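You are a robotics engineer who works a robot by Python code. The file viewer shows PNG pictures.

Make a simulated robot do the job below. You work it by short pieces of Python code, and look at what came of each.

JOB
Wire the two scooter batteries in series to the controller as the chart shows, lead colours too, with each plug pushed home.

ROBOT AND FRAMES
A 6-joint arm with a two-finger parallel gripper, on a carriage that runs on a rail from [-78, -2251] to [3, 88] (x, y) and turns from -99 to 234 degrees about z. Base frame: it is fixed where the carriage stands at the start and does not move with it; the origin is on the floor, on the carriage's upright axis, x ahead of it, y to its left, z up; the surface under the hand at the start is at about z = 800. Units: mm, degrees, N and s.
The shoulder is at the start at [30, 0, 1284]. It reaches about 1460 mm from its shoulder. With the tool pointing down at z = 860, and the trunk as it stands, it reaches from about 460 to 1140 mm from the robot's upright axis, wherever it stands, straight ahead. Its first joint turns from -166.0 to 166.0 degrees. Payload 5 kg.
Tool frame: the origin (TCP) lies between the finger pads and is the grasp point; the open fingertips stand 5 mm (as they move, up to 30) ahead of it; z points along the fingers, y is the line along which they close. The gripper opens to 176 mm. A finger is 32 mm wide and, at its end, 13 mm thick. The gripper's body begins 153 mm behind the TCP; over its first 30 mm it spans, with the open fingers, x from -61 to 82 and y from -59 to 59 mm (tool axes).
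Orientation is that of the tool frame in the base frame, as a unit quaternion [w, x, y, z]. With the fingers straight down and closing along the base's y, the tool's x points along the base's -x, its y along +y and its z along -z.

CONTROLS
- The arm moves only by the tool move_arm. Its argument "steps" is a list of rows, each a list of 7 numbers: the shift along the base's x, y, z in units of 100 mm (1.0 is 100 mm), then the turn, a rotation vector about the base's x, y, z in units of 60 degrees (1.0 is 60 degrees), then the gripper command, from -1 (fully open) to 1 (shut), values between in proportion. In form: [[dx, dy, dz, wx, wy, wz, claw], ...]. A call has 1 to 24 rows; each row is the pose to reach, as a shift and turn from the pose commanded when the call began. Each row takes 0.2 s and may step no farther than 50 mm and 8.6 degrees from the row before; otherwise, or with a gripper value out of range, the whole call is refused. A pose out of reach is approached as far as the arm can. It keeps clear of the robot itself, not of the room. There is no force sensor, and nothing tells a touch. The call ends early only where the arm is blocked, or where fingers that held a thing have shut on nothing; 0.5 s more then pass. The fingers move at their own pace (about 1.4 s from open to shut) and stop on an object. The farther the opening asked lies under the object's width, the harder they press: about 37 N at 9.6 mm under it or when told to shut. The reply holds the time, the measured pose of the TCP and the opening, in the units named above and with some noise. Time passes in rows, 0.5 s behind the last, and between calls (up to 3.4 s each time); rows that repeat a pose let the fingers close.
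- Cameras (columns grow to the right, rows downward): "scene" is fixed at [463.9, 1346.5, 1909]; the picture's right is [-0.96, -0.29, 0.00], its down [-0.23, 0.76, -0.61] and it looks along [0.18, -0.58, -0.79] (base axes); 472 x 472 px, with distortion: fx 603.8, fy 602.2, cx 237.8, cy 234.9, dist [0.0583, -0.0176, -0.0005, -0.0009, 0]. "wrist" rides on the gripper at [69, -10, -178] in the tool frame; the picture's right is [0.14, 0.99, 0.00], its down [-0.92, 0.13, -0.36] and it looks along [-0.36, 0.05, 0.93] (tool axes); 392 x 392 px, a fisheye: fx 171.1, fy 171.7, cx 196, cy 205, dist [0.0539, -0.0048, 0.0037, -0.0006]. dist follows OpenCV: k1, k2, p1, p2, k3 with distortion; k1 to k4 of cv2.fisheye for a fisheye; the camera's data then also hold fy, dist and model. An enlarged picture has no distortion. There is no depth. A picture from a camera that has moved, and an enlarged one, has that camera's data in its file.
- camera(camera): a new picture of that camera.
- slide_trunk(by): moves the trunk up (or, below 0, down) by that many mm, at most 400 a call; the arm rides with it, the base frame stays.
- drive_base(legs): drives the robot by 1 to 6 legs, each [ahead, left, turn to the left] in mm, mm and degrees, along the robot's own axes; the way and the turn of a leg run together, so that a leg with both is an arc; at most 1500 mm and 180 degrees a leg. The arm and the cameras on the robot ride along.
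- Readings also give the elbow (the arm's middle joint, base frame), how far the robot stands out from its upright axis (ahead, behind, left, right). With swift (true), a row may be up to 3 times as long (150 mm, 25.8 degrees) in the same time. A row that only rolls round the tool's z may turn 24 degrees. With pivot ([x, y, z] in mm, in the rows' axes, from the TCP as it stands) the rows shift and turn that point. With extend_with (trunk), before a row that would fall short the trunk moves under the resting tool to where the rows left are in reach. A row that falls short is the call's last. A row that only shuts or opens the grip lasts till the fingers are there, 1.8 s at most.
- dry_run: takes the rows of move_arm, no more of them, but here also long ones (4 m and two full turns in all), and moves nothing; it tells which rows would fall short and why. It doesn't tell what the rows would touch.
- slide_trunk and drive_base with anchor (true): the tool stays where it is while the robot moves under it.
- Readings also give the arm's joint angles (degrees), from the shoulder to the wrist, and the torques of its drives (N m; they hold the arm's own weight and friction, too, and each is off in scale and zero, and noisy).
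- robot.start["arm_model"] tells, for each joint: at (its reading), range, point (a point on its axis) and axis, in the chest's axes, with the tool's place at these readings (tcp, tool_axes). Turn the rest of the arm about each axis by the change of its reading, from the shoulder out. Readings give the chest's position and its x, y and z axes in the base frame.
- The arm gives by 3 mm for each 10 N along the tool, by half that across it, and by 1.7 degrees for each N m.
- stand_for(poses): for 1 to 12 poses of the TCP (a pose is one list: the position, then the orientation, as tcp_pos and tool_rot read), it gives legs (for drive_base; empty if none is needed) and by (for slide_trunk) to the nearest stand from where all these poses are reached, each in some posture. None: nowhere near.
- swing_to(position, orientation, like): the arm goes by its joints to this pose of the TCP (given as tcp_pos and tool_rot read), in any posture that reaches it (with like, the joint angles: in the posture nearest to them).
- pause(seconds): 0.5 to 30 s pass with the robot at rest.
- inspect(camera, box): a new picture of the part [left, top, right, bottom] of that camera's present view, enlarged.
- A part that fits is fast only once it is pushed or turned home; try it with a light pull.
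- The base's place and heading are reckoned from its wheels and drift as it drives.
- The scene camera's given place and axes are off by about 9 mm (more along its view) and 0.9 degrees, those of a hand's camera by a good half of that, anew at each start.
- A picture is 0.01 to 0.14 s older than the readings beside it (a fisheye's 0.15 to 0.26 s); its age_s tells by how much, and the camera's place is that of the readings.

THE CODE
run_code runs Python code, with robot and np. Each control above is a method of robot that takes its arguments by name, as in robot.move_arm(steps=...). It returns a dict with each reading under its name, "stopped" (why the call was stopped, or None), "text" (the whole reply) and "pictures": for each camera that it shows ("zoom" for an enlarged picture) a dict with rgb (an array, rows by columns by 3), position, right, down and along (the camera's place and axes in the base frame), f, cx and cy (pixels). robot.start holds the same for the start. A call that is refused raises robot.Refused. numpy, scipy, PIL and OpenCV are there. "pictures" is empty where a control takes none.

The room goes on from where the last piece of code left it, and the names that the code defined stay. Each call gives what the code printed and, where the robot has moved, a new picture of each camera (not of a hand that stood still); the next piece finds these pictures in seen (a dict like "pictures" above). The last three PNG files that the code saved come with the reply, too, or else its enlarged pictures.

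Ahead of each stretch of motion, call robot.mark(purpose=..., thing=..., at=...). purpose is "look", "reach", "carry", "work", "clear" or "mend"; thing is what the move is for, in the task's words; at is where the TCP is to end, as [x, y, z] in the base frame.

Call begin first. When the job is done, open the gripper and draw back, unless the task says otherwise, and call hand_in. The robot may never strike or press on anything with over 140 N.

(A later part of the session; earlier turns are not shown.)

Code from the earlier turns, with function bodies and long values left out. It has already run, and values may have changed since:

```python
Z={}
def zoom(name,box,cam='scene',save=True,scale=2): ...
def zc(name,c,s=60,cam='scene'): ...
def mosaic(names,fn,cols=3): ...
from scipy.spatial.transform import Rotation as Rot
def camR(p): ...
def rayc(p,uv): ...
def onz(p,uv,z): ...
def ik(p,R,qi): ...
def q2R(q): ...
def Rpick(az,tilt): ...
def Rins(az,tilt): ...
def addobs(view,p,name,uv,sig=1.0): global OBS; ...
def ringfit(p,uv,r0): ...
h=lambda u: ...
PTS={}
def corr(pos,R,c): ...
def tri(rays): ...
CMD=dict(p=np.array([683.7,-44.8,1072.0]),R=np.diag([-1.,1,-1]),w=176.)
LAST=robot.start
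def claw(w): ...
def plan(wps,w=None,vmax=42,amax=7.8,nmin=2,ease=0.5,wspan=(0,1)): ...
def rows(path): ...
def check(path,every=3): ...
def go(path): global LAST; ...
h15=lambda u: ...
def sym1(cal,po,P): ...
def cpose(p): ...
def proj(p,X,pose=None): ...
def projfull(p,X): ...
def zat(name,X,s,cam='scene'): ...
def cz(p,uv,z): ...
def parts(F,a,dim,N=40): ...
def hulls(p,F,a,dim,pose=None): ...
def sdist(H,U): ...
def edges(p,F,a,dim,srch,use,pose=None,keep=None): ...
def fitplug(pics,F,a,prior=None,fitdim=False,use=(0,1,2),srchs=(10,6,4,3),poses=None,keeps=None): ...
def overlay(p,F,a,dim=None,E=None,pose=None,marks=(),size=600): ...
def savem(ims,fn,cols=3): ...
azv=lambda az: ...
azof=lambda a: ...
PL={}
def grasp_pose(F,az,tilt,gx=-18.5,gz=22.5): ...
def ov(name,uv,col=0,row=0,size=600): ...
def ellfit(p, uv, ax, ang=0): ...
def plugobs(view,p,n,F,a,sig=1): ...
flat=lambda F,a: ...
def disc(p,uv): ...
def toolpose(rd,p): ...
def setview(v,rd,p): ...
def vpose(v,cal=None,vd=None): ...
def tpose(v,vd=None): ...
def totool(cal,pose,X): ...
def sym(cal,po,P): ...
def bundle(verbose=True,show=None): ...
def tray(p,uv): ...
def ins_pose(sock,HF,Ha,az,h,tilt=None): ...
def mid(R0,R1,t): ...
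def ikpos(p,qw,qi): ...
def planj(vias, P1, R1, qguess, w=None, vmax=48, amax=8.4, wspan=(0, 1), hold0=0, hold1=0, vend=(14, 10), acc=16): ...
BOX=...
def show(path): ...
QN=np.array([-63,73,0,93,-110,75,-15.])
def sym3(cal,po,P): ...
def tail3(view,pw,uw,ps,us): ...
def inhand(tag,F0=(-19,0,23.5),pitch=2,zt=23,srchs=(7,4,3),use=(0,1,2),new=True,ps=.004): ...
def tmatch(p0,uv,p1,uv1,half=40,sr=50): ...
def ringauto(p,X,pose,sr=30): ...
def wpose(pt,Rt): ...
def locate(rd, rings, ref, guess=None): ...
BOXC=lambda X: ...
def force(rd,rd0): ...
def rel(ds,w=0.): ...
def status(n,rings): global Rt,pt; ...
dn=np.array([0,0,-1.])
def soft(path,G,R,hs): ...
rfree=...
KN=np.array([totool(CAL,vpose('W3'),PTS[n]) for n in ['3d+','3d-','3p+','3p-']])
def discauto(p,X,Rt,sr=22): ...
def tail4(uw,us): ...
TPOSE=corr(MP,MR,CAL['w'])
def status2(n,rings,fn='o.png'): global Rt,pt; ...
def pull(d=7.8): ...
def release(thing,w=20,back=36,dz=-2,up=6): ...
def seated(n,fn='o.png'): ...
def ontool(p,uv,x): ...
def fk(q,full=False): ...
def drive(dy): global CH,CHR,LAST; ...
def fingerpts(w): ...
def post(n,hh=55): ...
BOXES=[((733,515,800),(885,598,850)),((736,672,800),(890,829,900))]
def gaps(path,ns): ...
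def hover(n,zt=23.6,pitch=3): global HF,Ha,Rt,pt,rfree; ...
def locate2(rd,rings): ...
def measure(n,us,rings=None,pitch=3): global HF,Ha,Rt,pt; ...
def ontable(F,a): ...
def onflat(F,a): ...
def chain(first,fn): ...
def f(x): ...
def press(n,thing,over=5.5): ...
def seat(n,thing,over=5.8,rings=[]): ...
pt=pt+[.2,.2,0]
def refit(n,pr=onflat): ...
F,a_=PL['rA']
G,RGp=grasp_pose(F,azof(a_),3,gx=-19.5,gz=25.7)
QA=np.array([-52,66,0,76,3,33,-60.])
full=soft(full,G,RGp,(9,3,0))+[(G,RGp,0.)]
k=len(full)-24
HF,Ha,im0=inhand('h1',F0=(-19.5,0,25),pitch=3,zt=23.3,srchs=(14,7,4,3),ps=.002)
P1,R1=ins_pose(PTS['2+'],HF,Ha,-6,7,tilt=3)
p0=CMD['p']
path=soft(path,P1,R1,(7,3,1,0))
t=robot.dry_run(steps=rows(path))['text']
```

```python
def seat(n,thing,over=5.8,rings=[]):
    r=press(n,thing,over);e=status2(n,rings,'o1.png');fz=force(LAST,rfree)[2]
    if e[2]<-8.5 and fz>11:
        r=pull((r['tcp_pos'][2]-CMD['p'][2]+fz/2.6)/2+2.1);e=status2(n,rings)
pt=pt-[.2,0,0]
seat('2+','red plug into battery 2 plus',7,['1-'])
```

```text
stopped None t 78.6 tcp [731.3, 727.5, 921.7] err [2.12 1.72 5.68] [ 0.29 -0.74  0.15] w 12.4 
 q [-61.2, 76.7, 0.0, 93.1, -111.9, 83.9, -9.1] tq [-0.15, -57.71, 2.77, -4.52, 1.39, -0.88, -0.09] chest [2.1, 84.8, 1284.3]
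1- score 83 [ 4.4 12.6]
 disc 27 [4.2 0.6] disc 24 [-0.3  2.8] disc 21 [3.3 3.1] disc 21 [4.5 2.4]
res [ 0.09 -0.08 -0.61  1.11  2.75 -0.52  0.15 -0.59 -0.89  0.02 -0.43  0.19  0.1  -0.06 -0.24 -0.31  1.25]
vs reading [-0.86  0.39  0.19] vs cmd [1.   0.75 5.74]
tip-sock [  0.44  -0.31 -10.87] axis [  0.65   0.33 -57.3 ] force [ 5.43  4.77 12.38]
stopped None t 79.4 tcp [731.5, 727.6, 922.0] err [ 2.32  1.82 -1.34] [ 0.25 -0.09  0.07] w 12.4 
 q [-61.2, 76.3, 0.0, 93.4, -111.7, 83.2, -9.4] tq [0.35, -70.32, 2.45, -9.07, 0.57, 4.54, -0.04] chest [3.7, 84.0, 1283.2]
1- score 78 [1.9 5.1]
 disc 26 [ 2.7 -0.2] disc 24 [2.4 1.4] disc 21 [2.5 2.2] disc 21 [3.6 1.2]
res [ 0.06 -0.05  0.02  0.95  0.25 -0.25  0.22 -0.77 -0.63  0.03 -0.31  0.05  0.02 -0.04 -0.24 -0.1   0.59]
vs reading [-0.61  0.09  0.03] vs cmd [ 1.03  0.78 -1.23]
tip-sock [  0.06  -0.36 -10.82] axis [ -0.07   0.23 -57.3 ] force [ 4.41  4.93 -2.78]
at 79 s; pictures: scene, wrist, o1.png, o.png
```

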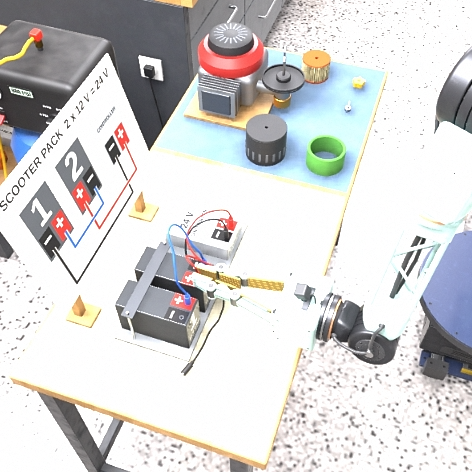

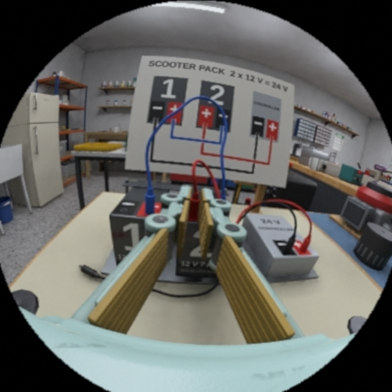

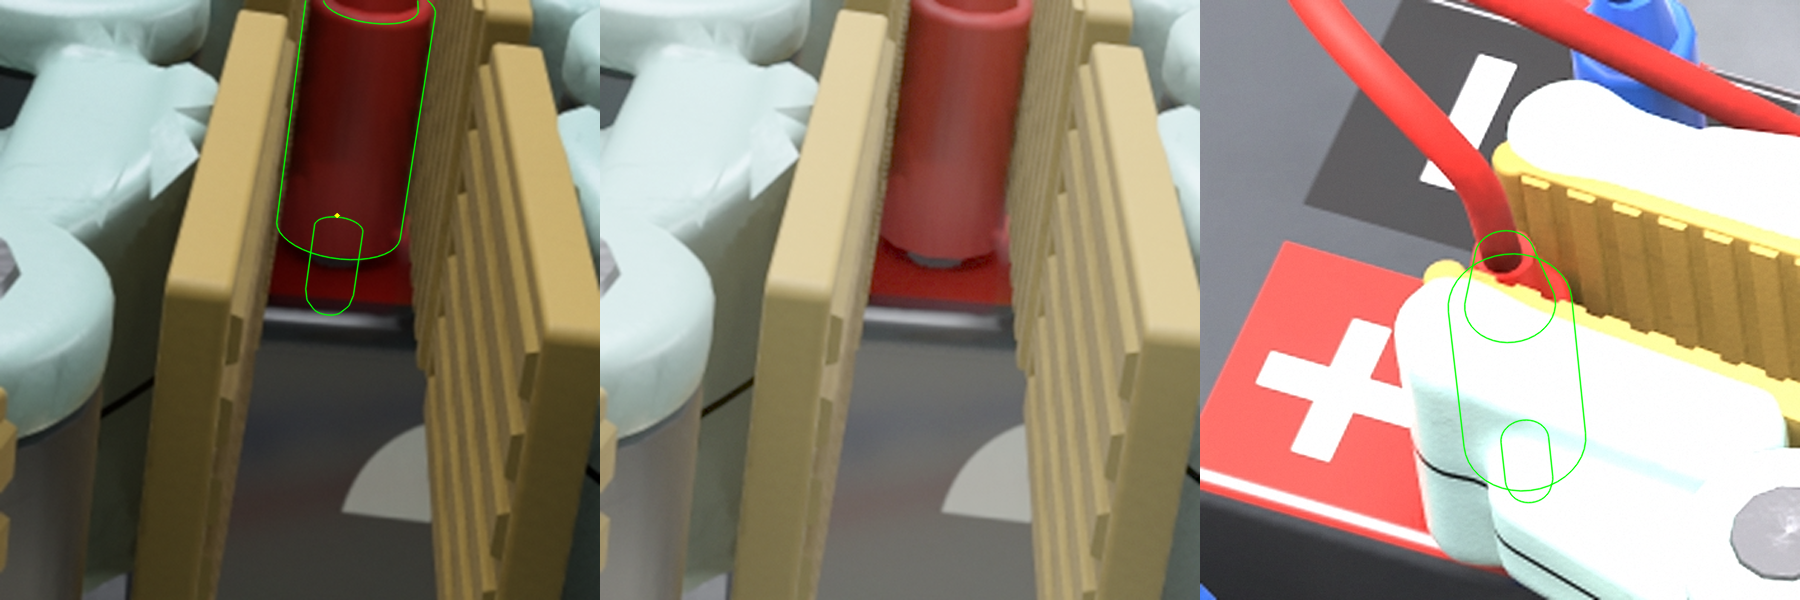

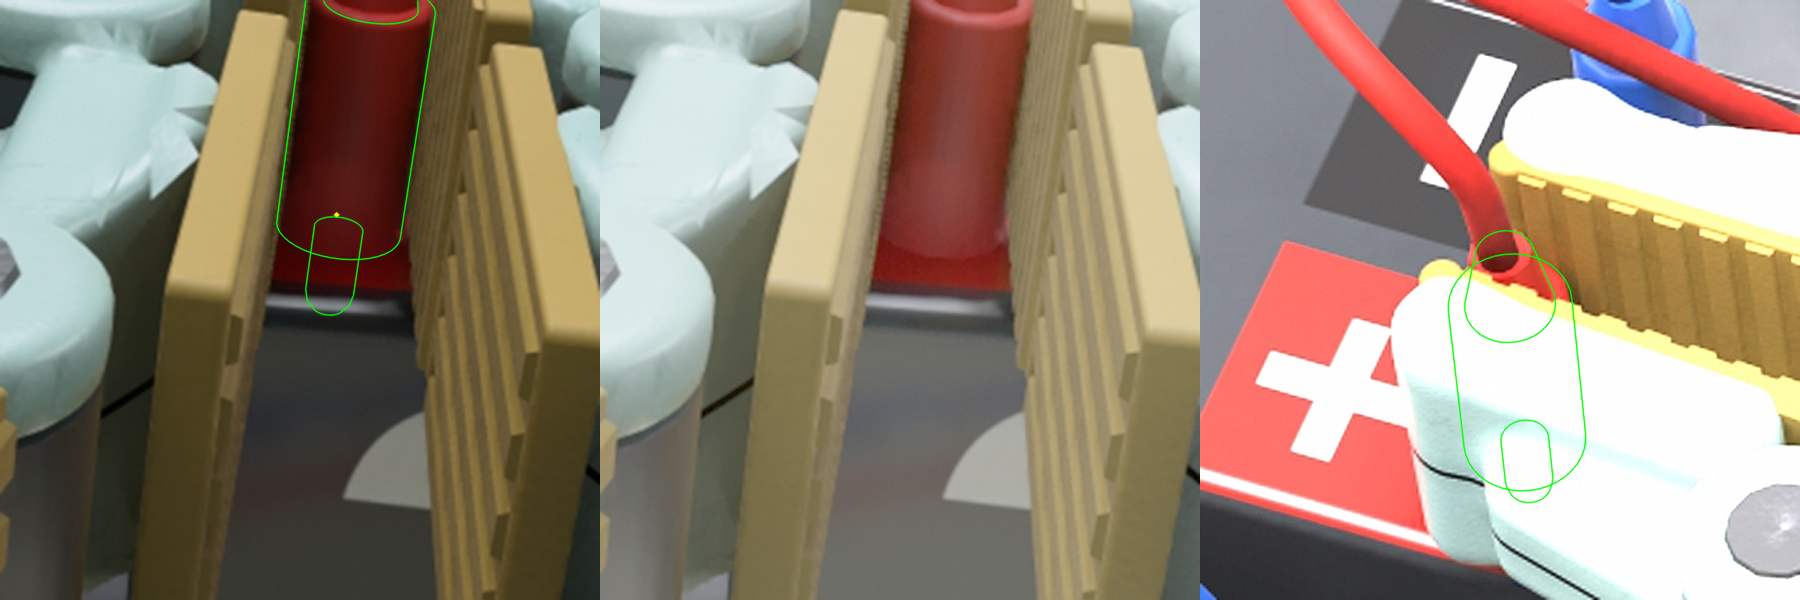

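```python
z=CMD['R'][:,2];o=np.array([.9,1.0,-1.3])
path=rel([o],0.)+rel([o,o-z*8+[0,.5,0],o-z*26+[0,3,2],o-z*50+[0,9,7]],18.)
robot.mark(purpose='clear',thing='red lead plug',at=[float(x) for x in path[-1][0]])
r=go(path);seated('2+','o1.png')
im=refit('kA');F,a_=PL['kA'];savem([im],'o.png');zoom('n1',[160,200,250,290])
C=cz(Z['kAs'],ov('kAs',(335,158)),799.5);C2=cz(Z['kAs'],ov('kAs',(333,137)),802.5);E1=cz(Z['kAs'],ov('kAs',(0,48)),802.5);E2=cz(Z['kAs'],ov('kAs',(392,0)),802.5)
B=cz(Z['bat'],h((474,742)),899.9);print(C,C2,E1,E2,B)
for az in (71.5,80,85):
    G,RGp=grasp_pose(F,az,0,gx=-18,gz=25);print(az,G,[RGp.T@(X-G) for X in (C2,E1,E2,B)])
```

```text
stopped None t 81.1 tcp [682.1, 741.7, 933.2] err [1.68 0.7  1.54] [ 0.01 -0.08  0.16] w 18.2 
 q [-65.1, 75.2, 0.0, 95.4, -108.1, 84.1, -8.9] tq [-3.64, -69.91, 4.5, -9.72, -0.79, 3.39, 0.01] chest [3.8, 83.8, 1283.3]
kA [736.09 880.96 805.31] 71.2709247461481 -0.03198234878076129
[735.3  851.39 799.5 ] [735.56 850.63 802.5 ] [770.85 851.13 802.5 ] [735.01 834.76 802.5 ] [743.12 827.38 899.9 ]
71.5 [730.38 863.89 830.31] [array([10.94, -9.12, 27.81]), array([ -0.73, -42.43,  27.81]), array([ 26.16, -13.64,  27.81]), array([ 30.59, -23.67, -69.59])]
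80 [732.97 863.24 830.31] [array([11.97, -4.74, 27.81]), array([  5.35, -39.41,  27.81]), array([27.69, -6.96, 27.81]), array([ 33.55, -16.23, -69.59])]
85 [734.52 863.03 830.31] [array([12.27, -2.11, 27.81]), array([  8.69, -37.23,  27.81]), array([28.12, -2.95, 27.81]), array([ 34.77, -11.68, -69.59])]
at 81 s; pictures: scene, wrist, o1.png, o.png, n1.png
```

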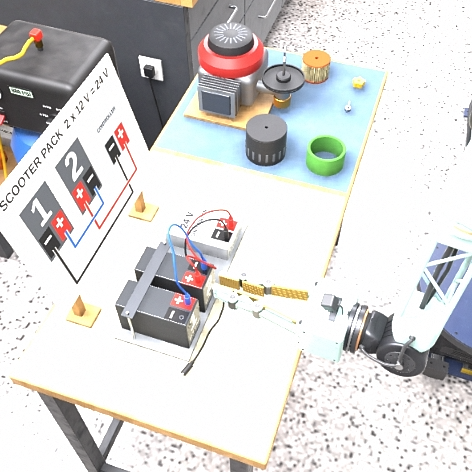

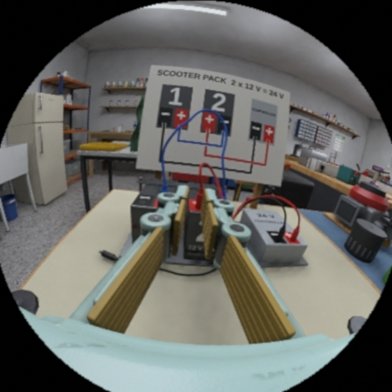

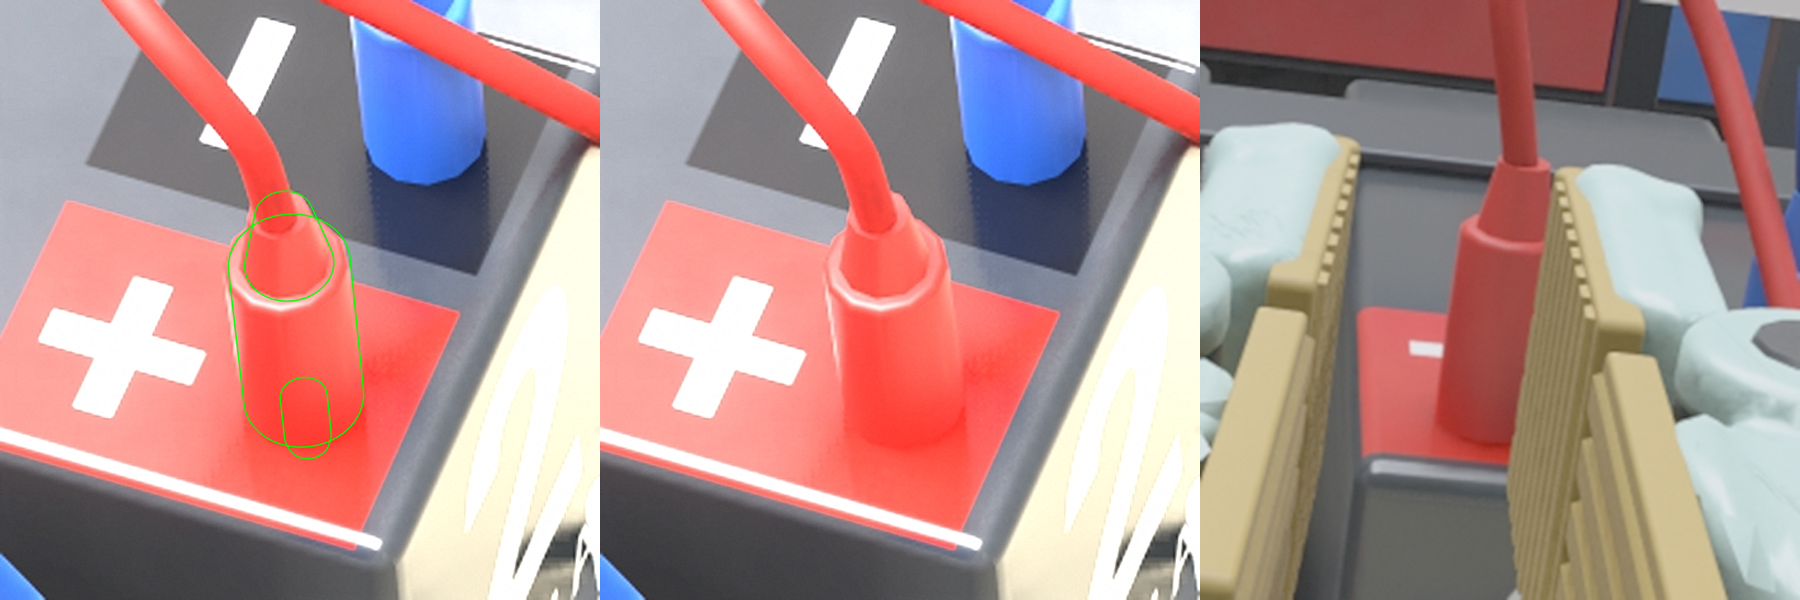

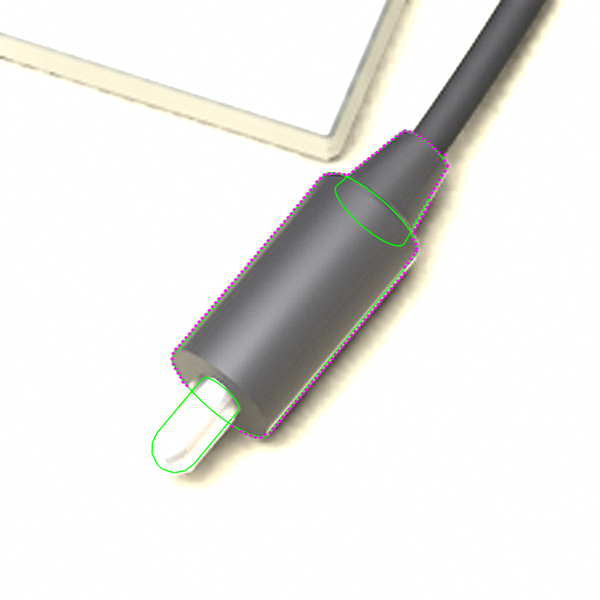

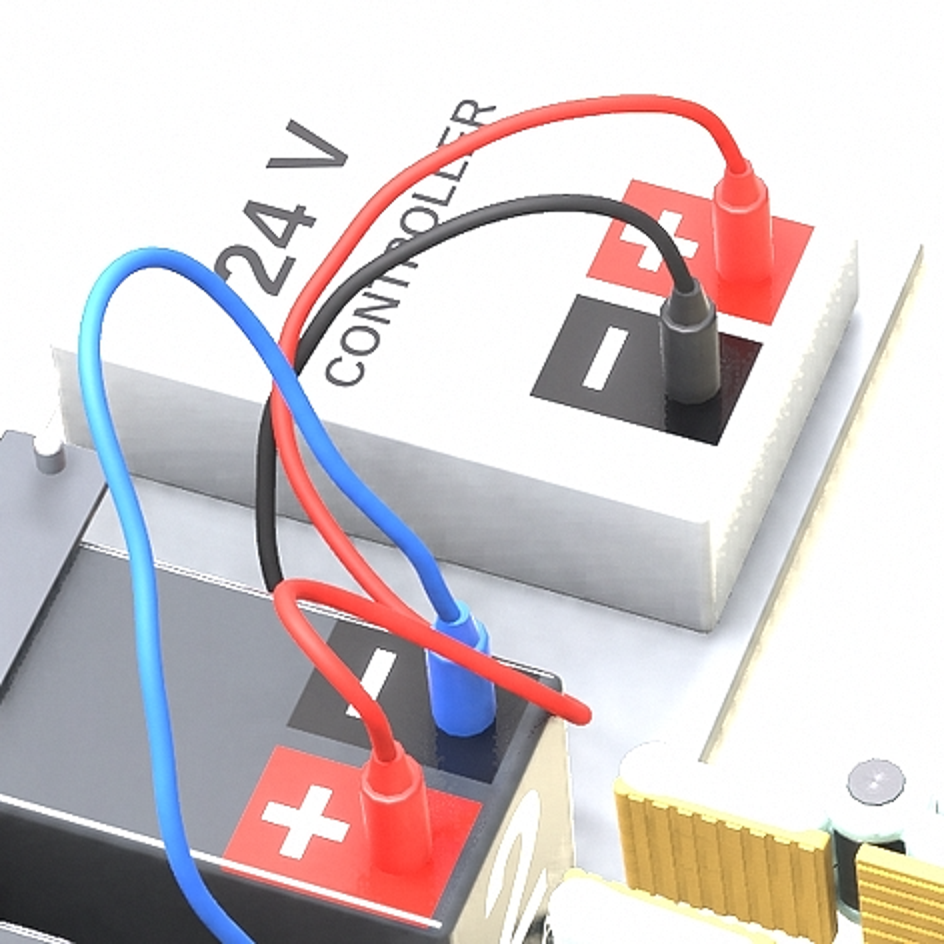

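```python
BOXES[1]=((739,672,800),(892,828,900))
R_=Rpick(azof(a_),-3);RGp=Rot.from_rotvec(-3.5*a_,degrees=True).as_matrix()@R_;G=F-RGp@[-19.5,0,24.0]
print(G,RGp[:,2],[(x,y,(G+RGp@[x,y,28.7])[2].round(1)) for x in(-14,6,14) for y in(-22,-12,12,22)])
path=planj([(662,815,935),(700,874,895),G+[-3,5,36],G+[-1,1.3,16]],G,RGp,QA+[0,0,0,-10,0,10,35],w=24,hold1=2,vend=(20,3),acc=14)
k=max(i for i,p in enumerate(path) if p[0][2]-G[2]>13);path=path[:k+1]+[(G-RGp[:,2]*d,RGp,24.) for d in (9,4,1.3,0)]+[(G,RGp,0.)]
show(path);g=gaps(path[:-1],['1+','2+','2-']);print(robot.dry_run(steps=rows(path))['text'])
```

```text
[728.8  864.2  830.25] [ 0.04 -0.07 -1.  ] [(-14, -22, np.float64(802.3)), (-14, -12, np.float64(801.6)), (-14, 12, np.float64(800.2)), (-14, 22, np.float64(799.6)), (6, -22, np.float64(803.3)), (6, -12, np.float64(802.7)), (6, 12, np.float64(801.2)), (6, 22, np.float64(800.6)), (14, -22, np.float64(803.7)), (14, -12, np.float64(803.1)), (14, 12, np.float64(801.6)), (14, 22, np.float64(801.0))]
from [ -65.12   75.27    0.     95.13 -107.84   84.     -9.15] to [-49.68  74.35   0.    48.54  -5.09  58.76 -18.47] 8.354732167949161e-13
[673. 756. 933.] z [ 0.98 -0.16 -0.07] x [ 0.06 -0.07  1.  ] w18 body low 880 tips low 914
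[667. 774. 934.] z [ 0.96 -0.25 -0.12] x [ 0.08 -0.18  0.98] w19 body low 884 tips low 911
[664. 788. 935.] z [ 0.93 -0.32 -0.19] x [ 0.09 -0.28  0.95] w19 body low 891 tips low 908
[663. 799. 935.] z [ 0.89 -0.38 -0.26] x [ 0.11 -0.39  0.91] w19 body low 902 tips low 904
[662. 809. 935.] z [ 0.83 -0.42 -0.35] x [ 0.11 -0.49  0.86] w20 body low 915 tips low 901
[662. 818. 935.] z [ 0.77 -0.45 -0.44] x [ 0.11 -0.59  0.8 ] w20 body low 930 tips low 898
[664. 828. 933.] z [ 0.71 -0.46 -0.53] x [ 0.11 -0.68  0.73] w20 body low 944 tips low 894
[668. 838. 929.] z [ 0.64 -0.46 -0.62] x [ 0.09 -0.75  0.65] w21 body low 959 tips low 889
[672. 848. 924.] z [ 0.56 -0.44 -0.7 ] x [ 0.06 -0.82  0.56] w21 body low 972 tips low 883
[678. 858. 918.] z [ 0.48 -0.4  -0.78] x [ 0.03 -0.88  0.47] w21 body low 984 tips low 877
[685. 866. 911.] z [ 0.4  -0.36 -0.85] x [-0.02 -0.92  0.38] w22 body low 995 tips low 870
[693. 872. 902.] z [ 0.31 -0.3  -0.9 ] x [-0.07 -0.95  0.29] w22 body low 1004 tips low 864
[701. 874. 894.] z [ 0.22 -0.23 -0.95] x [-0.14 -0.97  0.21] w22 body low 1012 tips low 857
[712. 873. 884.] z [ 0.14 -0.16 -0.98] x [-0.22 -0.97  0.13] w23 body low 1016 tips low 850
[724. 870. 871.] z [ 0.06 -0.09 -0.99] x [-0.3  -0.95  0.07] w23 body low 1014 tips low 840
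[727. 866. 851.] z [ 0.04 -0.07 -1.  ] x [-0.32 -0.94  0.05] w23 body low 996 tips low 820
[728. 865. 839.] z [ 0.04 -0.07 -1.  ] x [-0.32 -0.94  0.05] w24 body low 985 tips low 809
[729. 864. 834.] z [ 0.04 -0.07 -1.  ] x [-0.32 -0.94  0.05] w24 body low 980 tips low 804
[729. 864. 832.] z [ 0.04 -0.07 -1.  ] x [-0.32 -0.94  0.05] w24 body low 977 tips low 801
[729. 864. 830.] z [ 0.04 -0.07 -1.  ] x [-0.32 -0.94  0.05] w24 body low 976 tips low 800
[729. 864. 830.] z [ 0.04 -0.07 -1.  ] x [-0.32 -0.94  0.05] w0 body low 976 tips low 800
gap to plugs [44. 48. 51. 54. 56. 58. 60. 62. 64. 67. 70. 72. 73. 68. 60. 57. 56. 56. 56. 56.] 
gap to boxes [38. 43. 46. 46. 46. 46. 44. 42. 37. 30. 26. 26. 24. 20. 16. 11. 10. 10.  9.  9.]
every row is in reach
at 81 s; pictures: scene, wrist
```

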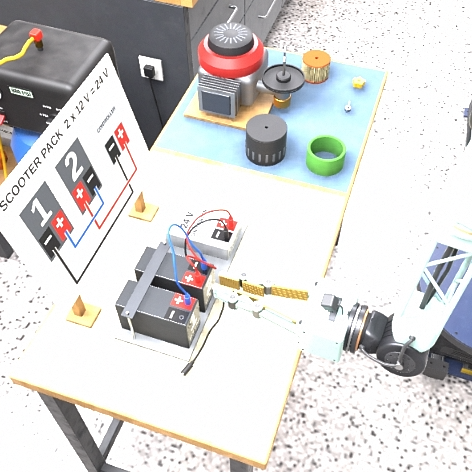

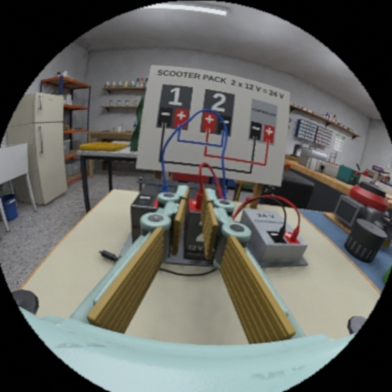

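```python
robot.mark(purpose='reach',thing='black lead plug',at=[float(x) for x in G])
r=go(path)
HF,Ha,im0=inhand('h1',F0=(-20.5,0,24),pitch=-3,zt=25.5,srchs=(14,7,4,3),ps=.002)
zat('t',F,30)
savem([im0,overlay(Z['h1'],None,dn),overlay(Z['t'],F,a_)],'o.png')
P1,R1=ins_pose(PTS['1-'],HF,Ha,-14,7,tilt=-3);P1=P1-[1,1,1];p0=CMD['p'];print(ik(P1-[0,0,22],R1,QN)[0],(P1-[0,0,22]+BOX@R1.T)[:8,2].min())
path=planj([p0+[-4,5,26],(700,868,905),(694,835,948),P1+[-4,1,13]],P1,R1,QN,hold0=1,hold1=1,vend=(14,3),acc=14)
path=soft(path,P1,R1,(7,3,1,0));show(path);t=robot.dry_run(steps=rows(path))['text'];print(t);g=gaps(path,['2+','1+'])
```

```text
stopped None t 85.7 tcp [731.2, 865.4, 832.3] err [2.4  1.2  2.05] [-0.22 -0.07  0.17] w 11.9 
 q [-49.3, 76.5, 0.0, 47.8, -5.4, 57.4, -18.7] tq [-5.29, -77.55, 3.41, -19.53, 0.14, 0.15, 0.02] chest [3.4, 83.6, 1283.3]
in hand [-19.78   0.22  23.83] [-1.   -0.   -0.05] pitch -3.0 tip [-29.07   0.22  23.35] tail [12.18  0.22 25.51]
[ -64.89   84.89    0.     69.01 -101.01   87.99  -25.64] 837.1797037862028
from [-49.72  74.92   0.    48.47  -5.11  58.26 -18.38] to [ -65.15   81.85    0.     71.93 -100.77   88.07  -25.78] 3.9803533449539474e-13
[727. 868. 843.] z [ 0.04 -0.07 -1.  ] x [-0.32 -0.94  0.05] w0 body low 989 tips low 813
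[723. 869. 863.] z [ 0.07 -0.1  -0.99] x [-0.28 -0.96  0.08] w0 body low 1004 tips low 831
[717. 869. 874.] z [ 0.14 -0.17 -0.97] x [-0.19 -0.97  0.15] w0 body low 1004 tips low 840
[711. 869. 884.] z [ 0.22 -0.24 -0.95] x [-0.11 -0.97  0.22] w0 body low 1001 tips low 847
[705. 869. 892.] z [ 0.3  -0.3  -0.91] x [-0.04 -0.95  0.31] w0 body low 994 tips low 853
[702. 868. 900.] z [ 0.38 -0.35 -0.85] x [ 0.03 -0.92  0.39] w0 body low 986 tips low 860
[700. 868. 907.] z [ 0.47 -0.4  -0.79] x [ 0.07 -0.87  0.48] w0 body low 976 tips low 866
[698. 865. 915.] z [ 0.55 -0.43 -0.72] x [ 0.11 -0.81  0.57] w0 body low 966 tips low 874
[697. 861. 923.] z [ 0.62 -0.46 -0.63] x [ 0.13 -0.74  0.66] w0 body low 956 tips low 884
[696. 855. 931.] z [ 0.69 -0.47 -0.55] x [ 0.14 -0.65  0.74] w0 body low 947 tips low 893
[695. 849. 939.] z [ 0.76 -0.47 -0.45] x [ 0.14 -0.56  0.82] w0 body low 937 tips low 903
[694. 843. 944.] z [ 0.81 -0.46 -0.36] x [ 0.13 -0.46  0.88] w0 body low 927 tips low 912
[694. 837. 948.] z [ 0.86 -0.43 -0.26] x [ 0.11 -0.35  0.93] w0 body low 916 tips low 918
[696. 832. 948.] z [ 0.9  -0.39 -0.17] x [ 0.08 -0.24  0.97] w0 body low 904 tips low 923
[706. 826. 948.] z [ 0.94 -0.34 -0.07] x [ 0.03 -0.13  0.99] w0 body low 892 tips low 927
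[723. 820. 947.] z [ 0.96 -0.27  0.02] x [-0.03 -0.02  1.  ] w0 body low 879 tips low 931
[732. 817. 941.] z [ 0.97 -0.24  0.05] x [-0.05  0.01  1.  ] w0 body low 866 tips low 926
[732. 817. 937.] z [ 0.97 -0.24  0.05] x [-0.05  0.01  1.  ] w0 body low 862 tips low 922
[732. 817. 935.] z [ 0.97 -0.24  0.05] x [-0.05  0.01  1.  ] w0 body low 860 tips low 920
[732. 817. 934.] z [ 0.97 -0.24  0.05] x [-0.05  0.01  1.  ] w0 body low 859 tips low 919
every row is in reach
gap to plugs [60. 63. 67. 69. 69. 68. 68. 67. 63. 59. 54. 49. 45. 40. 28. 12.  8.  8.  8.  8.] 
gap to boxes [14. 18. 18. 18. 19. 20. 21. 23. 27. 31. 32. 32. 33. 29. 21. 19. 13.  9.  7.  6.]
at 86 s; pictures: scene, wrist, o.png
```

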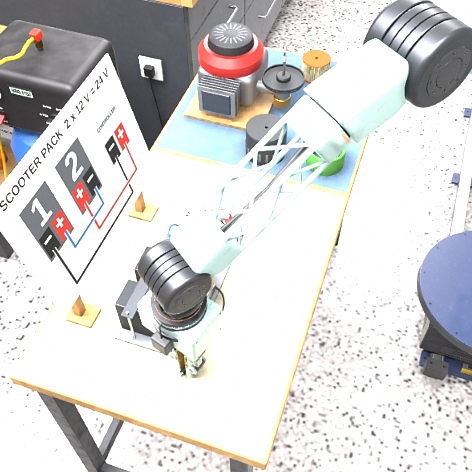

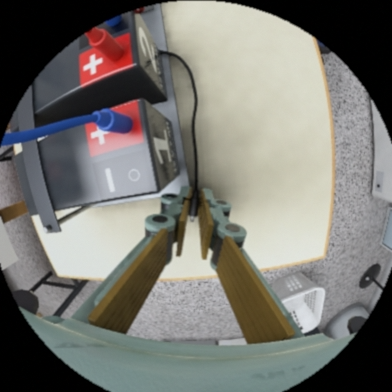

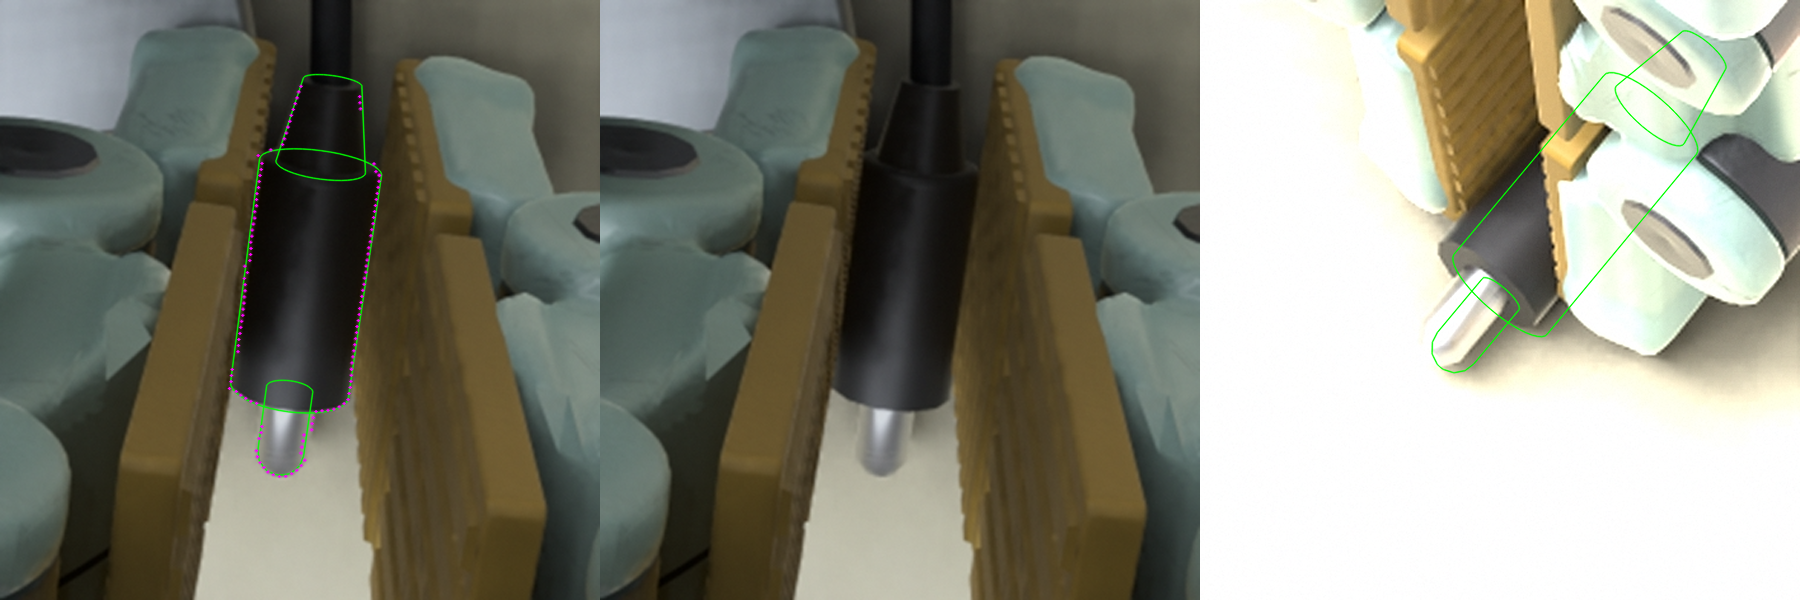

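```python
pt,Rt=toolpose(LAST,Z['h1']);p=Z['t']
KB=KN*[-1,1,1]
obs=[(KB[0],(1667,238)),(KB[2],(1647,47)),(np.array([-14.3,-6.3,27.8]),(1462,213)),(np.array([-14.3,6.3,27.8]),(1563,294))]
d=np.array([ov('t',uv,2)-proj(p,pt+Rt@K)[0] for K,uv in obs]);print(d)
os_,Rs=vpose('S');sh=Rs@np.r_[d[:2].mean(0)/p['f']*np.linalg.norm(pt-os_),0];print(sh);pt=pt+sh
ow,Rw=wpose(pt,Rt);rays=[(ow,Rw@rayc(Z['h1'],proj(Z['h1'],HF,TPOSE)[0])),(os_,Rs@rayc(p,ov('t',(1486,284),2)))];X=tri(rays);print(X,Rt.T@(X-pt),np.linalg.norm(np.cross(X-ow,rays[0][1])))
inhand('h1',F0=HF,pitch=-3,zt=25.5,srchs=(7,4,3),ps=.05,new=False)
v=dict(Z['h1']);v['rgb']=(255*(v['rgb']/255.)**.5).astype(np.uint8);zat('t3',F-4*a_,14)
savem([overlay(v,None,dn,size=800),overlay(Z['t3'],None,dn,size=800,marks=[X]+[pt+Rt@K for K,_ in obs])],'o.png')
```

```text
[[ 4.43  4.64]
 [-0.05  2.48]
 [-3.26 -3.56]
 [-2.77  3.4 ]]
[-0.37  0.26 -0.28]
[737.2  881.52 808.  ] [-19.47   0.27  23.23] 0.07705258955322508
in hand [-20.72   0.29  25.69] [-1.    0.    0.01] pitch 0.3 tip [-30.02   0.32  25.74] tail [11.28  0.16 25.51]
at 86 s; pictures: o.png
```

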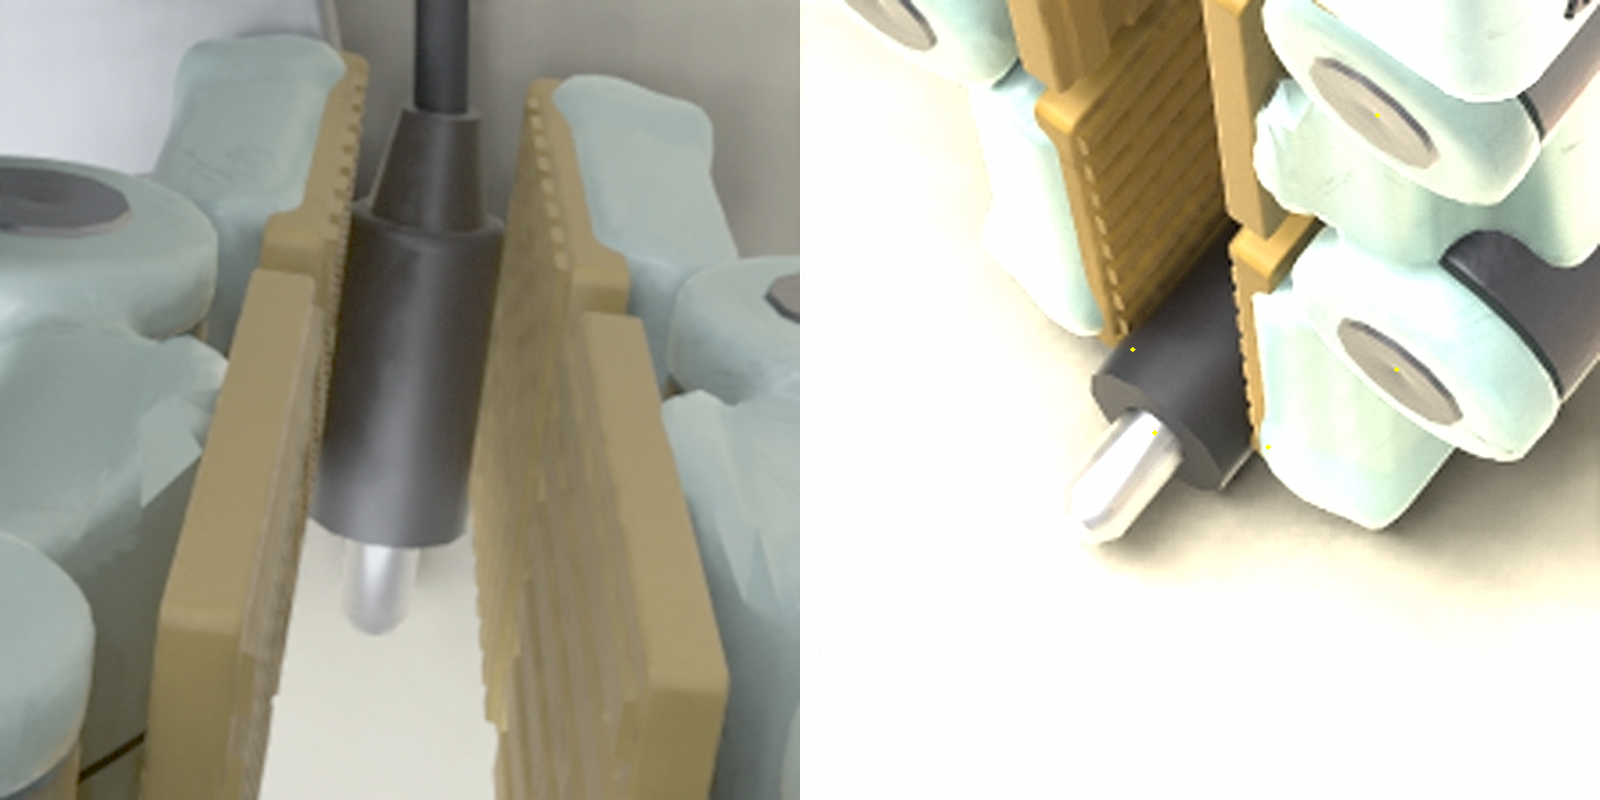

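```python
HF,Ha,im0=inhand('h1',F0=HF,pitch=-1.5,zt=24.8,srchs=(7,4,3),ps=.002,new=False)
P1,R1=ins_pose(PTS['1-'],HF,Ha,-14,7,tilt=-1.5);P1=P1-[1.3,1,1]
path=planj([p0+[-4,5,26],(700,868,905),(694,835,948),P1+[-4,1,13]],P1,R1,QN,hold0=1,hold1=1,vend=(14,3),acc=14)
path=soft(path,P1,R1,(7,3,1,0));t=robot.dry_run(steps=rows(path))['text'];print(t);g=gaps(path,['2+','1+'])
if t.startswith('every row'):
    robot.mark(purpose='carry',thing='black lead plug to battery 1 minus',at=[float(x) for x in P1])
    r=go(path);hover('1-',zt=24.8,pitch=-1.5);zoom('n1',[140,200,270,330])
```

```text
in hand [-19.96   0.23  23.98] [-1.    0.   -0.03] pitch -1.5 tip [-29.26   0.25  23.74] tail [12.03  0.17 24.81]
from [-49.72  74.92   0.    48.47  -5.11  58.26 -18.38] to [ -65.17   81.04    0.     72.65 -100.09   86.72  -25.9 ] 7.428018108538656e-13
every row is in reach
gap to plugs [60. 63. 67. 69. 70. 68. 68. 67. 64. 59. 54. 49. 45. 40. 27. 12.  8.  8.  8.  8.] 
gap to boxes [14. 18. 18. 18. 19. 20. 21. 23. 27. 31. 33. 32. 33. 29. 20. 18. 13.  9.  7.  6.]
stopped None t 90.2 tcp [731.7, 818.4, 934.3] err [-0.42  0.99 -0.23] [-0.   -0.21 -0.3 ] w 11.9 
 q [-64.9, 82.3, 0.0, 71.4, -100.2, 86.9, -25.8] tq [-0.9, -74.53, 1.74, -16.76, -1.95, 2.81, 0.04] chest [3.5, 83.7, 1283.3]
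in hand [-19.72  -0.15  23.95] [-1.   -0.01 -0.03] pitch -1.5 tip [-29.02  -0.22  23.71] tail [12.26  0.09 24.8 ]
at 90 s; pictures: scene, wrist, o.png, n1.png
```

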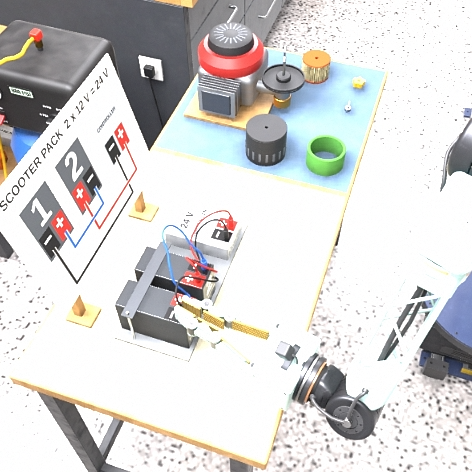

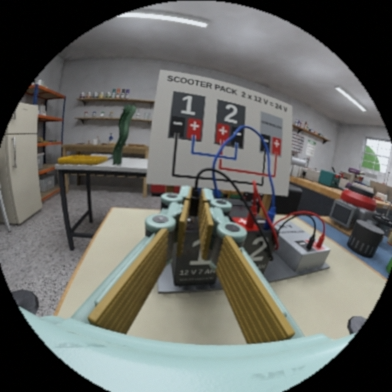

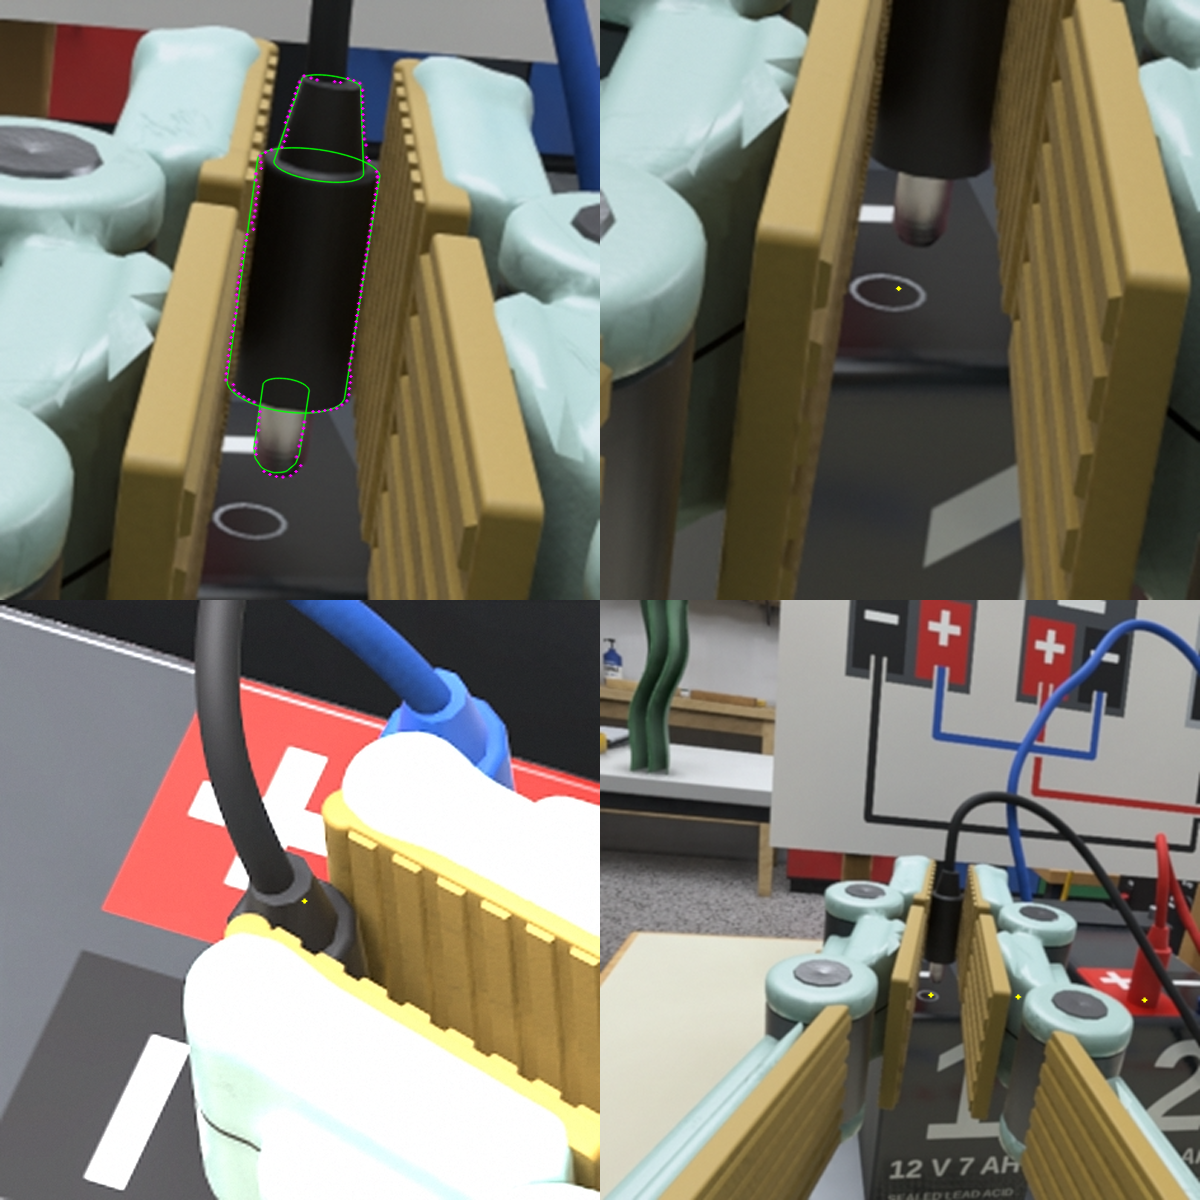

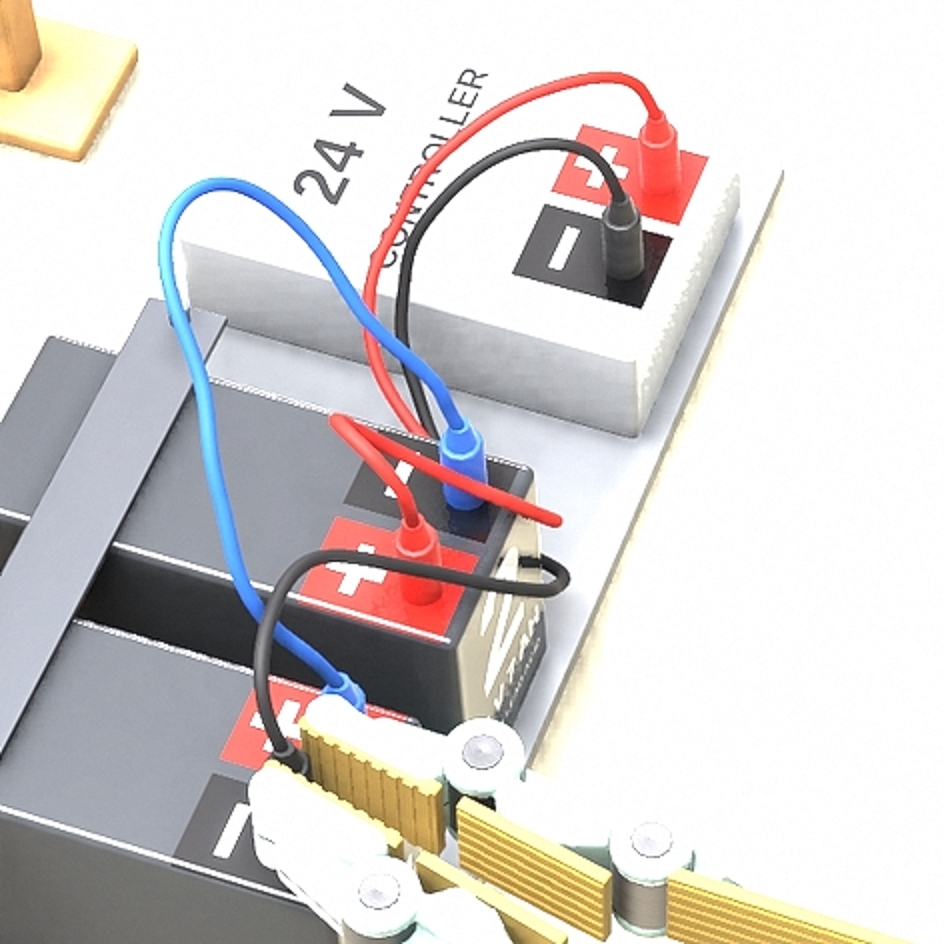

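```python
e=measure('1-',(283,880),pitch=-4)
zt=(HF-32*Ha)[2]
for pz in (-1.5,-4,-6): inhand('h1',F0=HF,pitch=pz,zt=zt,srchs=(4,3),ps=.05,new=False)
```

```text
1- score 49 [-6.5  2.6]
 disc 23 [ 3.  -4.5] disc 19 [ 0.2 -2. ] disc 18 [-0.3 -2.1] disc 18 [ 1.3 -2.1]
res [ 0.19 -0.01 -1.4   1.55  0.73 -0.53  0.92 -0.21 -0.35 -0.39  0.05 -0.46 -0.25 -0.36 -0.1  -0.36  0.45]
vs reading [ 0.1  -0.92 -0.51] vs cmd [-0.19 -0.66 -0.91]
miss 0.18
tail [11.47  0.37 27.81]
in hand [-20.5   -0.14  25.57] [-1.   -0.01 -0.07] pitch -4.0 tip [-29.77  -0.23  24.92] tail [11.42  0.16 27.81]
tip-sock [-0.13 -1.67  4.72] axis [ -2.07   1.1  -57.25]
in hand [-20.34  -0.18  24.71] [-1.   -0.01 -0.1 ] pitch -5.6 tip [-29.59  -0.26  23.81] tail [11.51  0.11 27.81]
in hand [-20.17  -0.18  24.34] [-0.99 -0.01 -0.11] pitch -6.2 tip [-29.41  -0.28  23.33] tail [11.64  0.13 27.81]
in hand [-20.06  -0.2   24.14] [-0.99 -0.01 -0.11] pitch -6.6 tip [-29.3   -0.29  23.07] tail [11.72  0.14 27.81]
at 90 s; pictures: m.png
```

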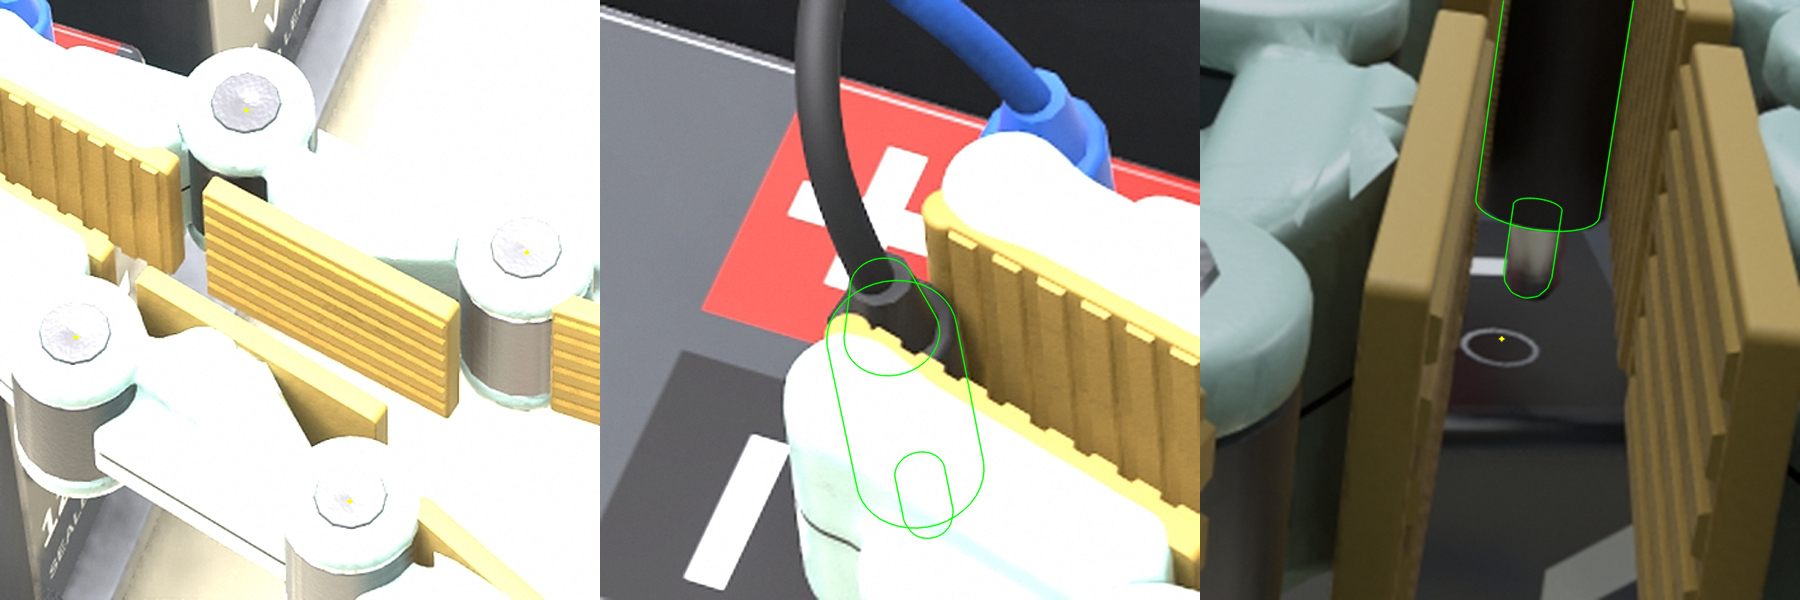

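```python
HF,Ha,_=inhand('h1',F0=HF,pitch=-5.5,zt=zt,srchs=(4,3),ps=.002,new=False);HF[1]=.15;Ha[1]=0
tipT=HF+9.3*Ha;e=pt+Rt@tipT-PTS['1-'];print(e)
R2=Rins(-14,-4.7);base=CMD['p']+CMD['R']@tipT-R2@tipT-[e[0],e[1],0]
D=e[2]-(pt-CMD['p'])[2]+9.9+6.2;k=int(np.ceil(D/3.2))
path=[(base+[0,0,-.5],R2,0.)]+[(base+[0,0,-.5-(D-.5)*(i+1)/k],R2,0.) for i in range(k)]
print((path[-1][0]+BOX@R2.T)[:8,2].min())
robot.mark(purpose='work',thing='black plug into battery 1 minus',at=[float(x) for x in path[-1][0]+[0,0,6]])
r=go(path);e=status2('1-',[],'o1.png');fz=force(LAST,rfree)[2]
if e[2]<-8.5 and fz>11:
    r=pull((r['tcp_pos'][2]-CMD['p'][2]+fz/2.6)/2+2.2);e=status2('1-',[])
```

```text
in hand [-20.27  -0.17  24.74] [-1.   -0.01 -0.1 ] pitch -5.5 tip [-29.53  -0.26  23.84] tail [11.58  0.13 27.81]
[-1.27 -1.77  4.93]
829.0703759713374
stopped None t 92.0 tcp [731.9, 820.2, 917.3] err [0.03 0.64 6.13] [-0.26 -0.82 -0.07] w 12.4 
 q [-64.9, 85.9, 0.0, 67.8, -101.9, 90.3, -26.0] tq [-1.02, -67.68, 3.95, -13.0, -0.29, -1.57, 0.11] chest [2.4, 83.8, 1283.7]
 disc 21 [ 2.8 -1.4] disc 18 [-0.2  1. ] disc 18 [1.  1.5] disc 18 [0.7 1.2]
res [-1.28  1.56  0.8  -0.29  0.08 -0.41  0.06 -0.17 -0.17  0.14  0.22 -0.1  -0.11 -0.48  0.  ]
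vs reading [-0.34  0.28  0.45] vs cmd [-0.97 -0.14  5.77]
tip-sock [ -0.51   0.42 -10.04] axis [  0.03  -0.11 -57.3 ] force [-1.42 -1.09 12.35]
stopped None t 92.7 tcp [731.3, 818.7, 917.5] err [-0.57 -0.86 -1.31] [-0.19  0.31 -0.16] w 12.4 
 q [-64.9, 85.2, 0.0, 68.7, -101.6, 89.4, -26.0] tq [0.16, -80.81, 2.82, -19.16, -3.55, 4.32, 0.05] chest [3.2, 84.9, 1282.2]
 disc 21 [ 2.4 -0.8] disc 18 [-2.3  2.1] disc 18 [-1.6  2.7] disc 17 [-1.5  2.4]
res [-2.63  1.95  0.71 -0.28  0.38 -0.45 -0.   -0.21  0.02  0.27  0.12 -0.11 -0.13 -0.52  0.  ]
vs reading [0.04 0.53 0.25] vs cmd [-0.46 -0.22 -1.54]
tip-sock [ -0.49   0.39 -10.18] axis [ -1.03  -0.09 -57.29] force [-2.69 -1.43 -5.69]
at 93 s; pictures: scene, wrist, o1.png, o.png
```

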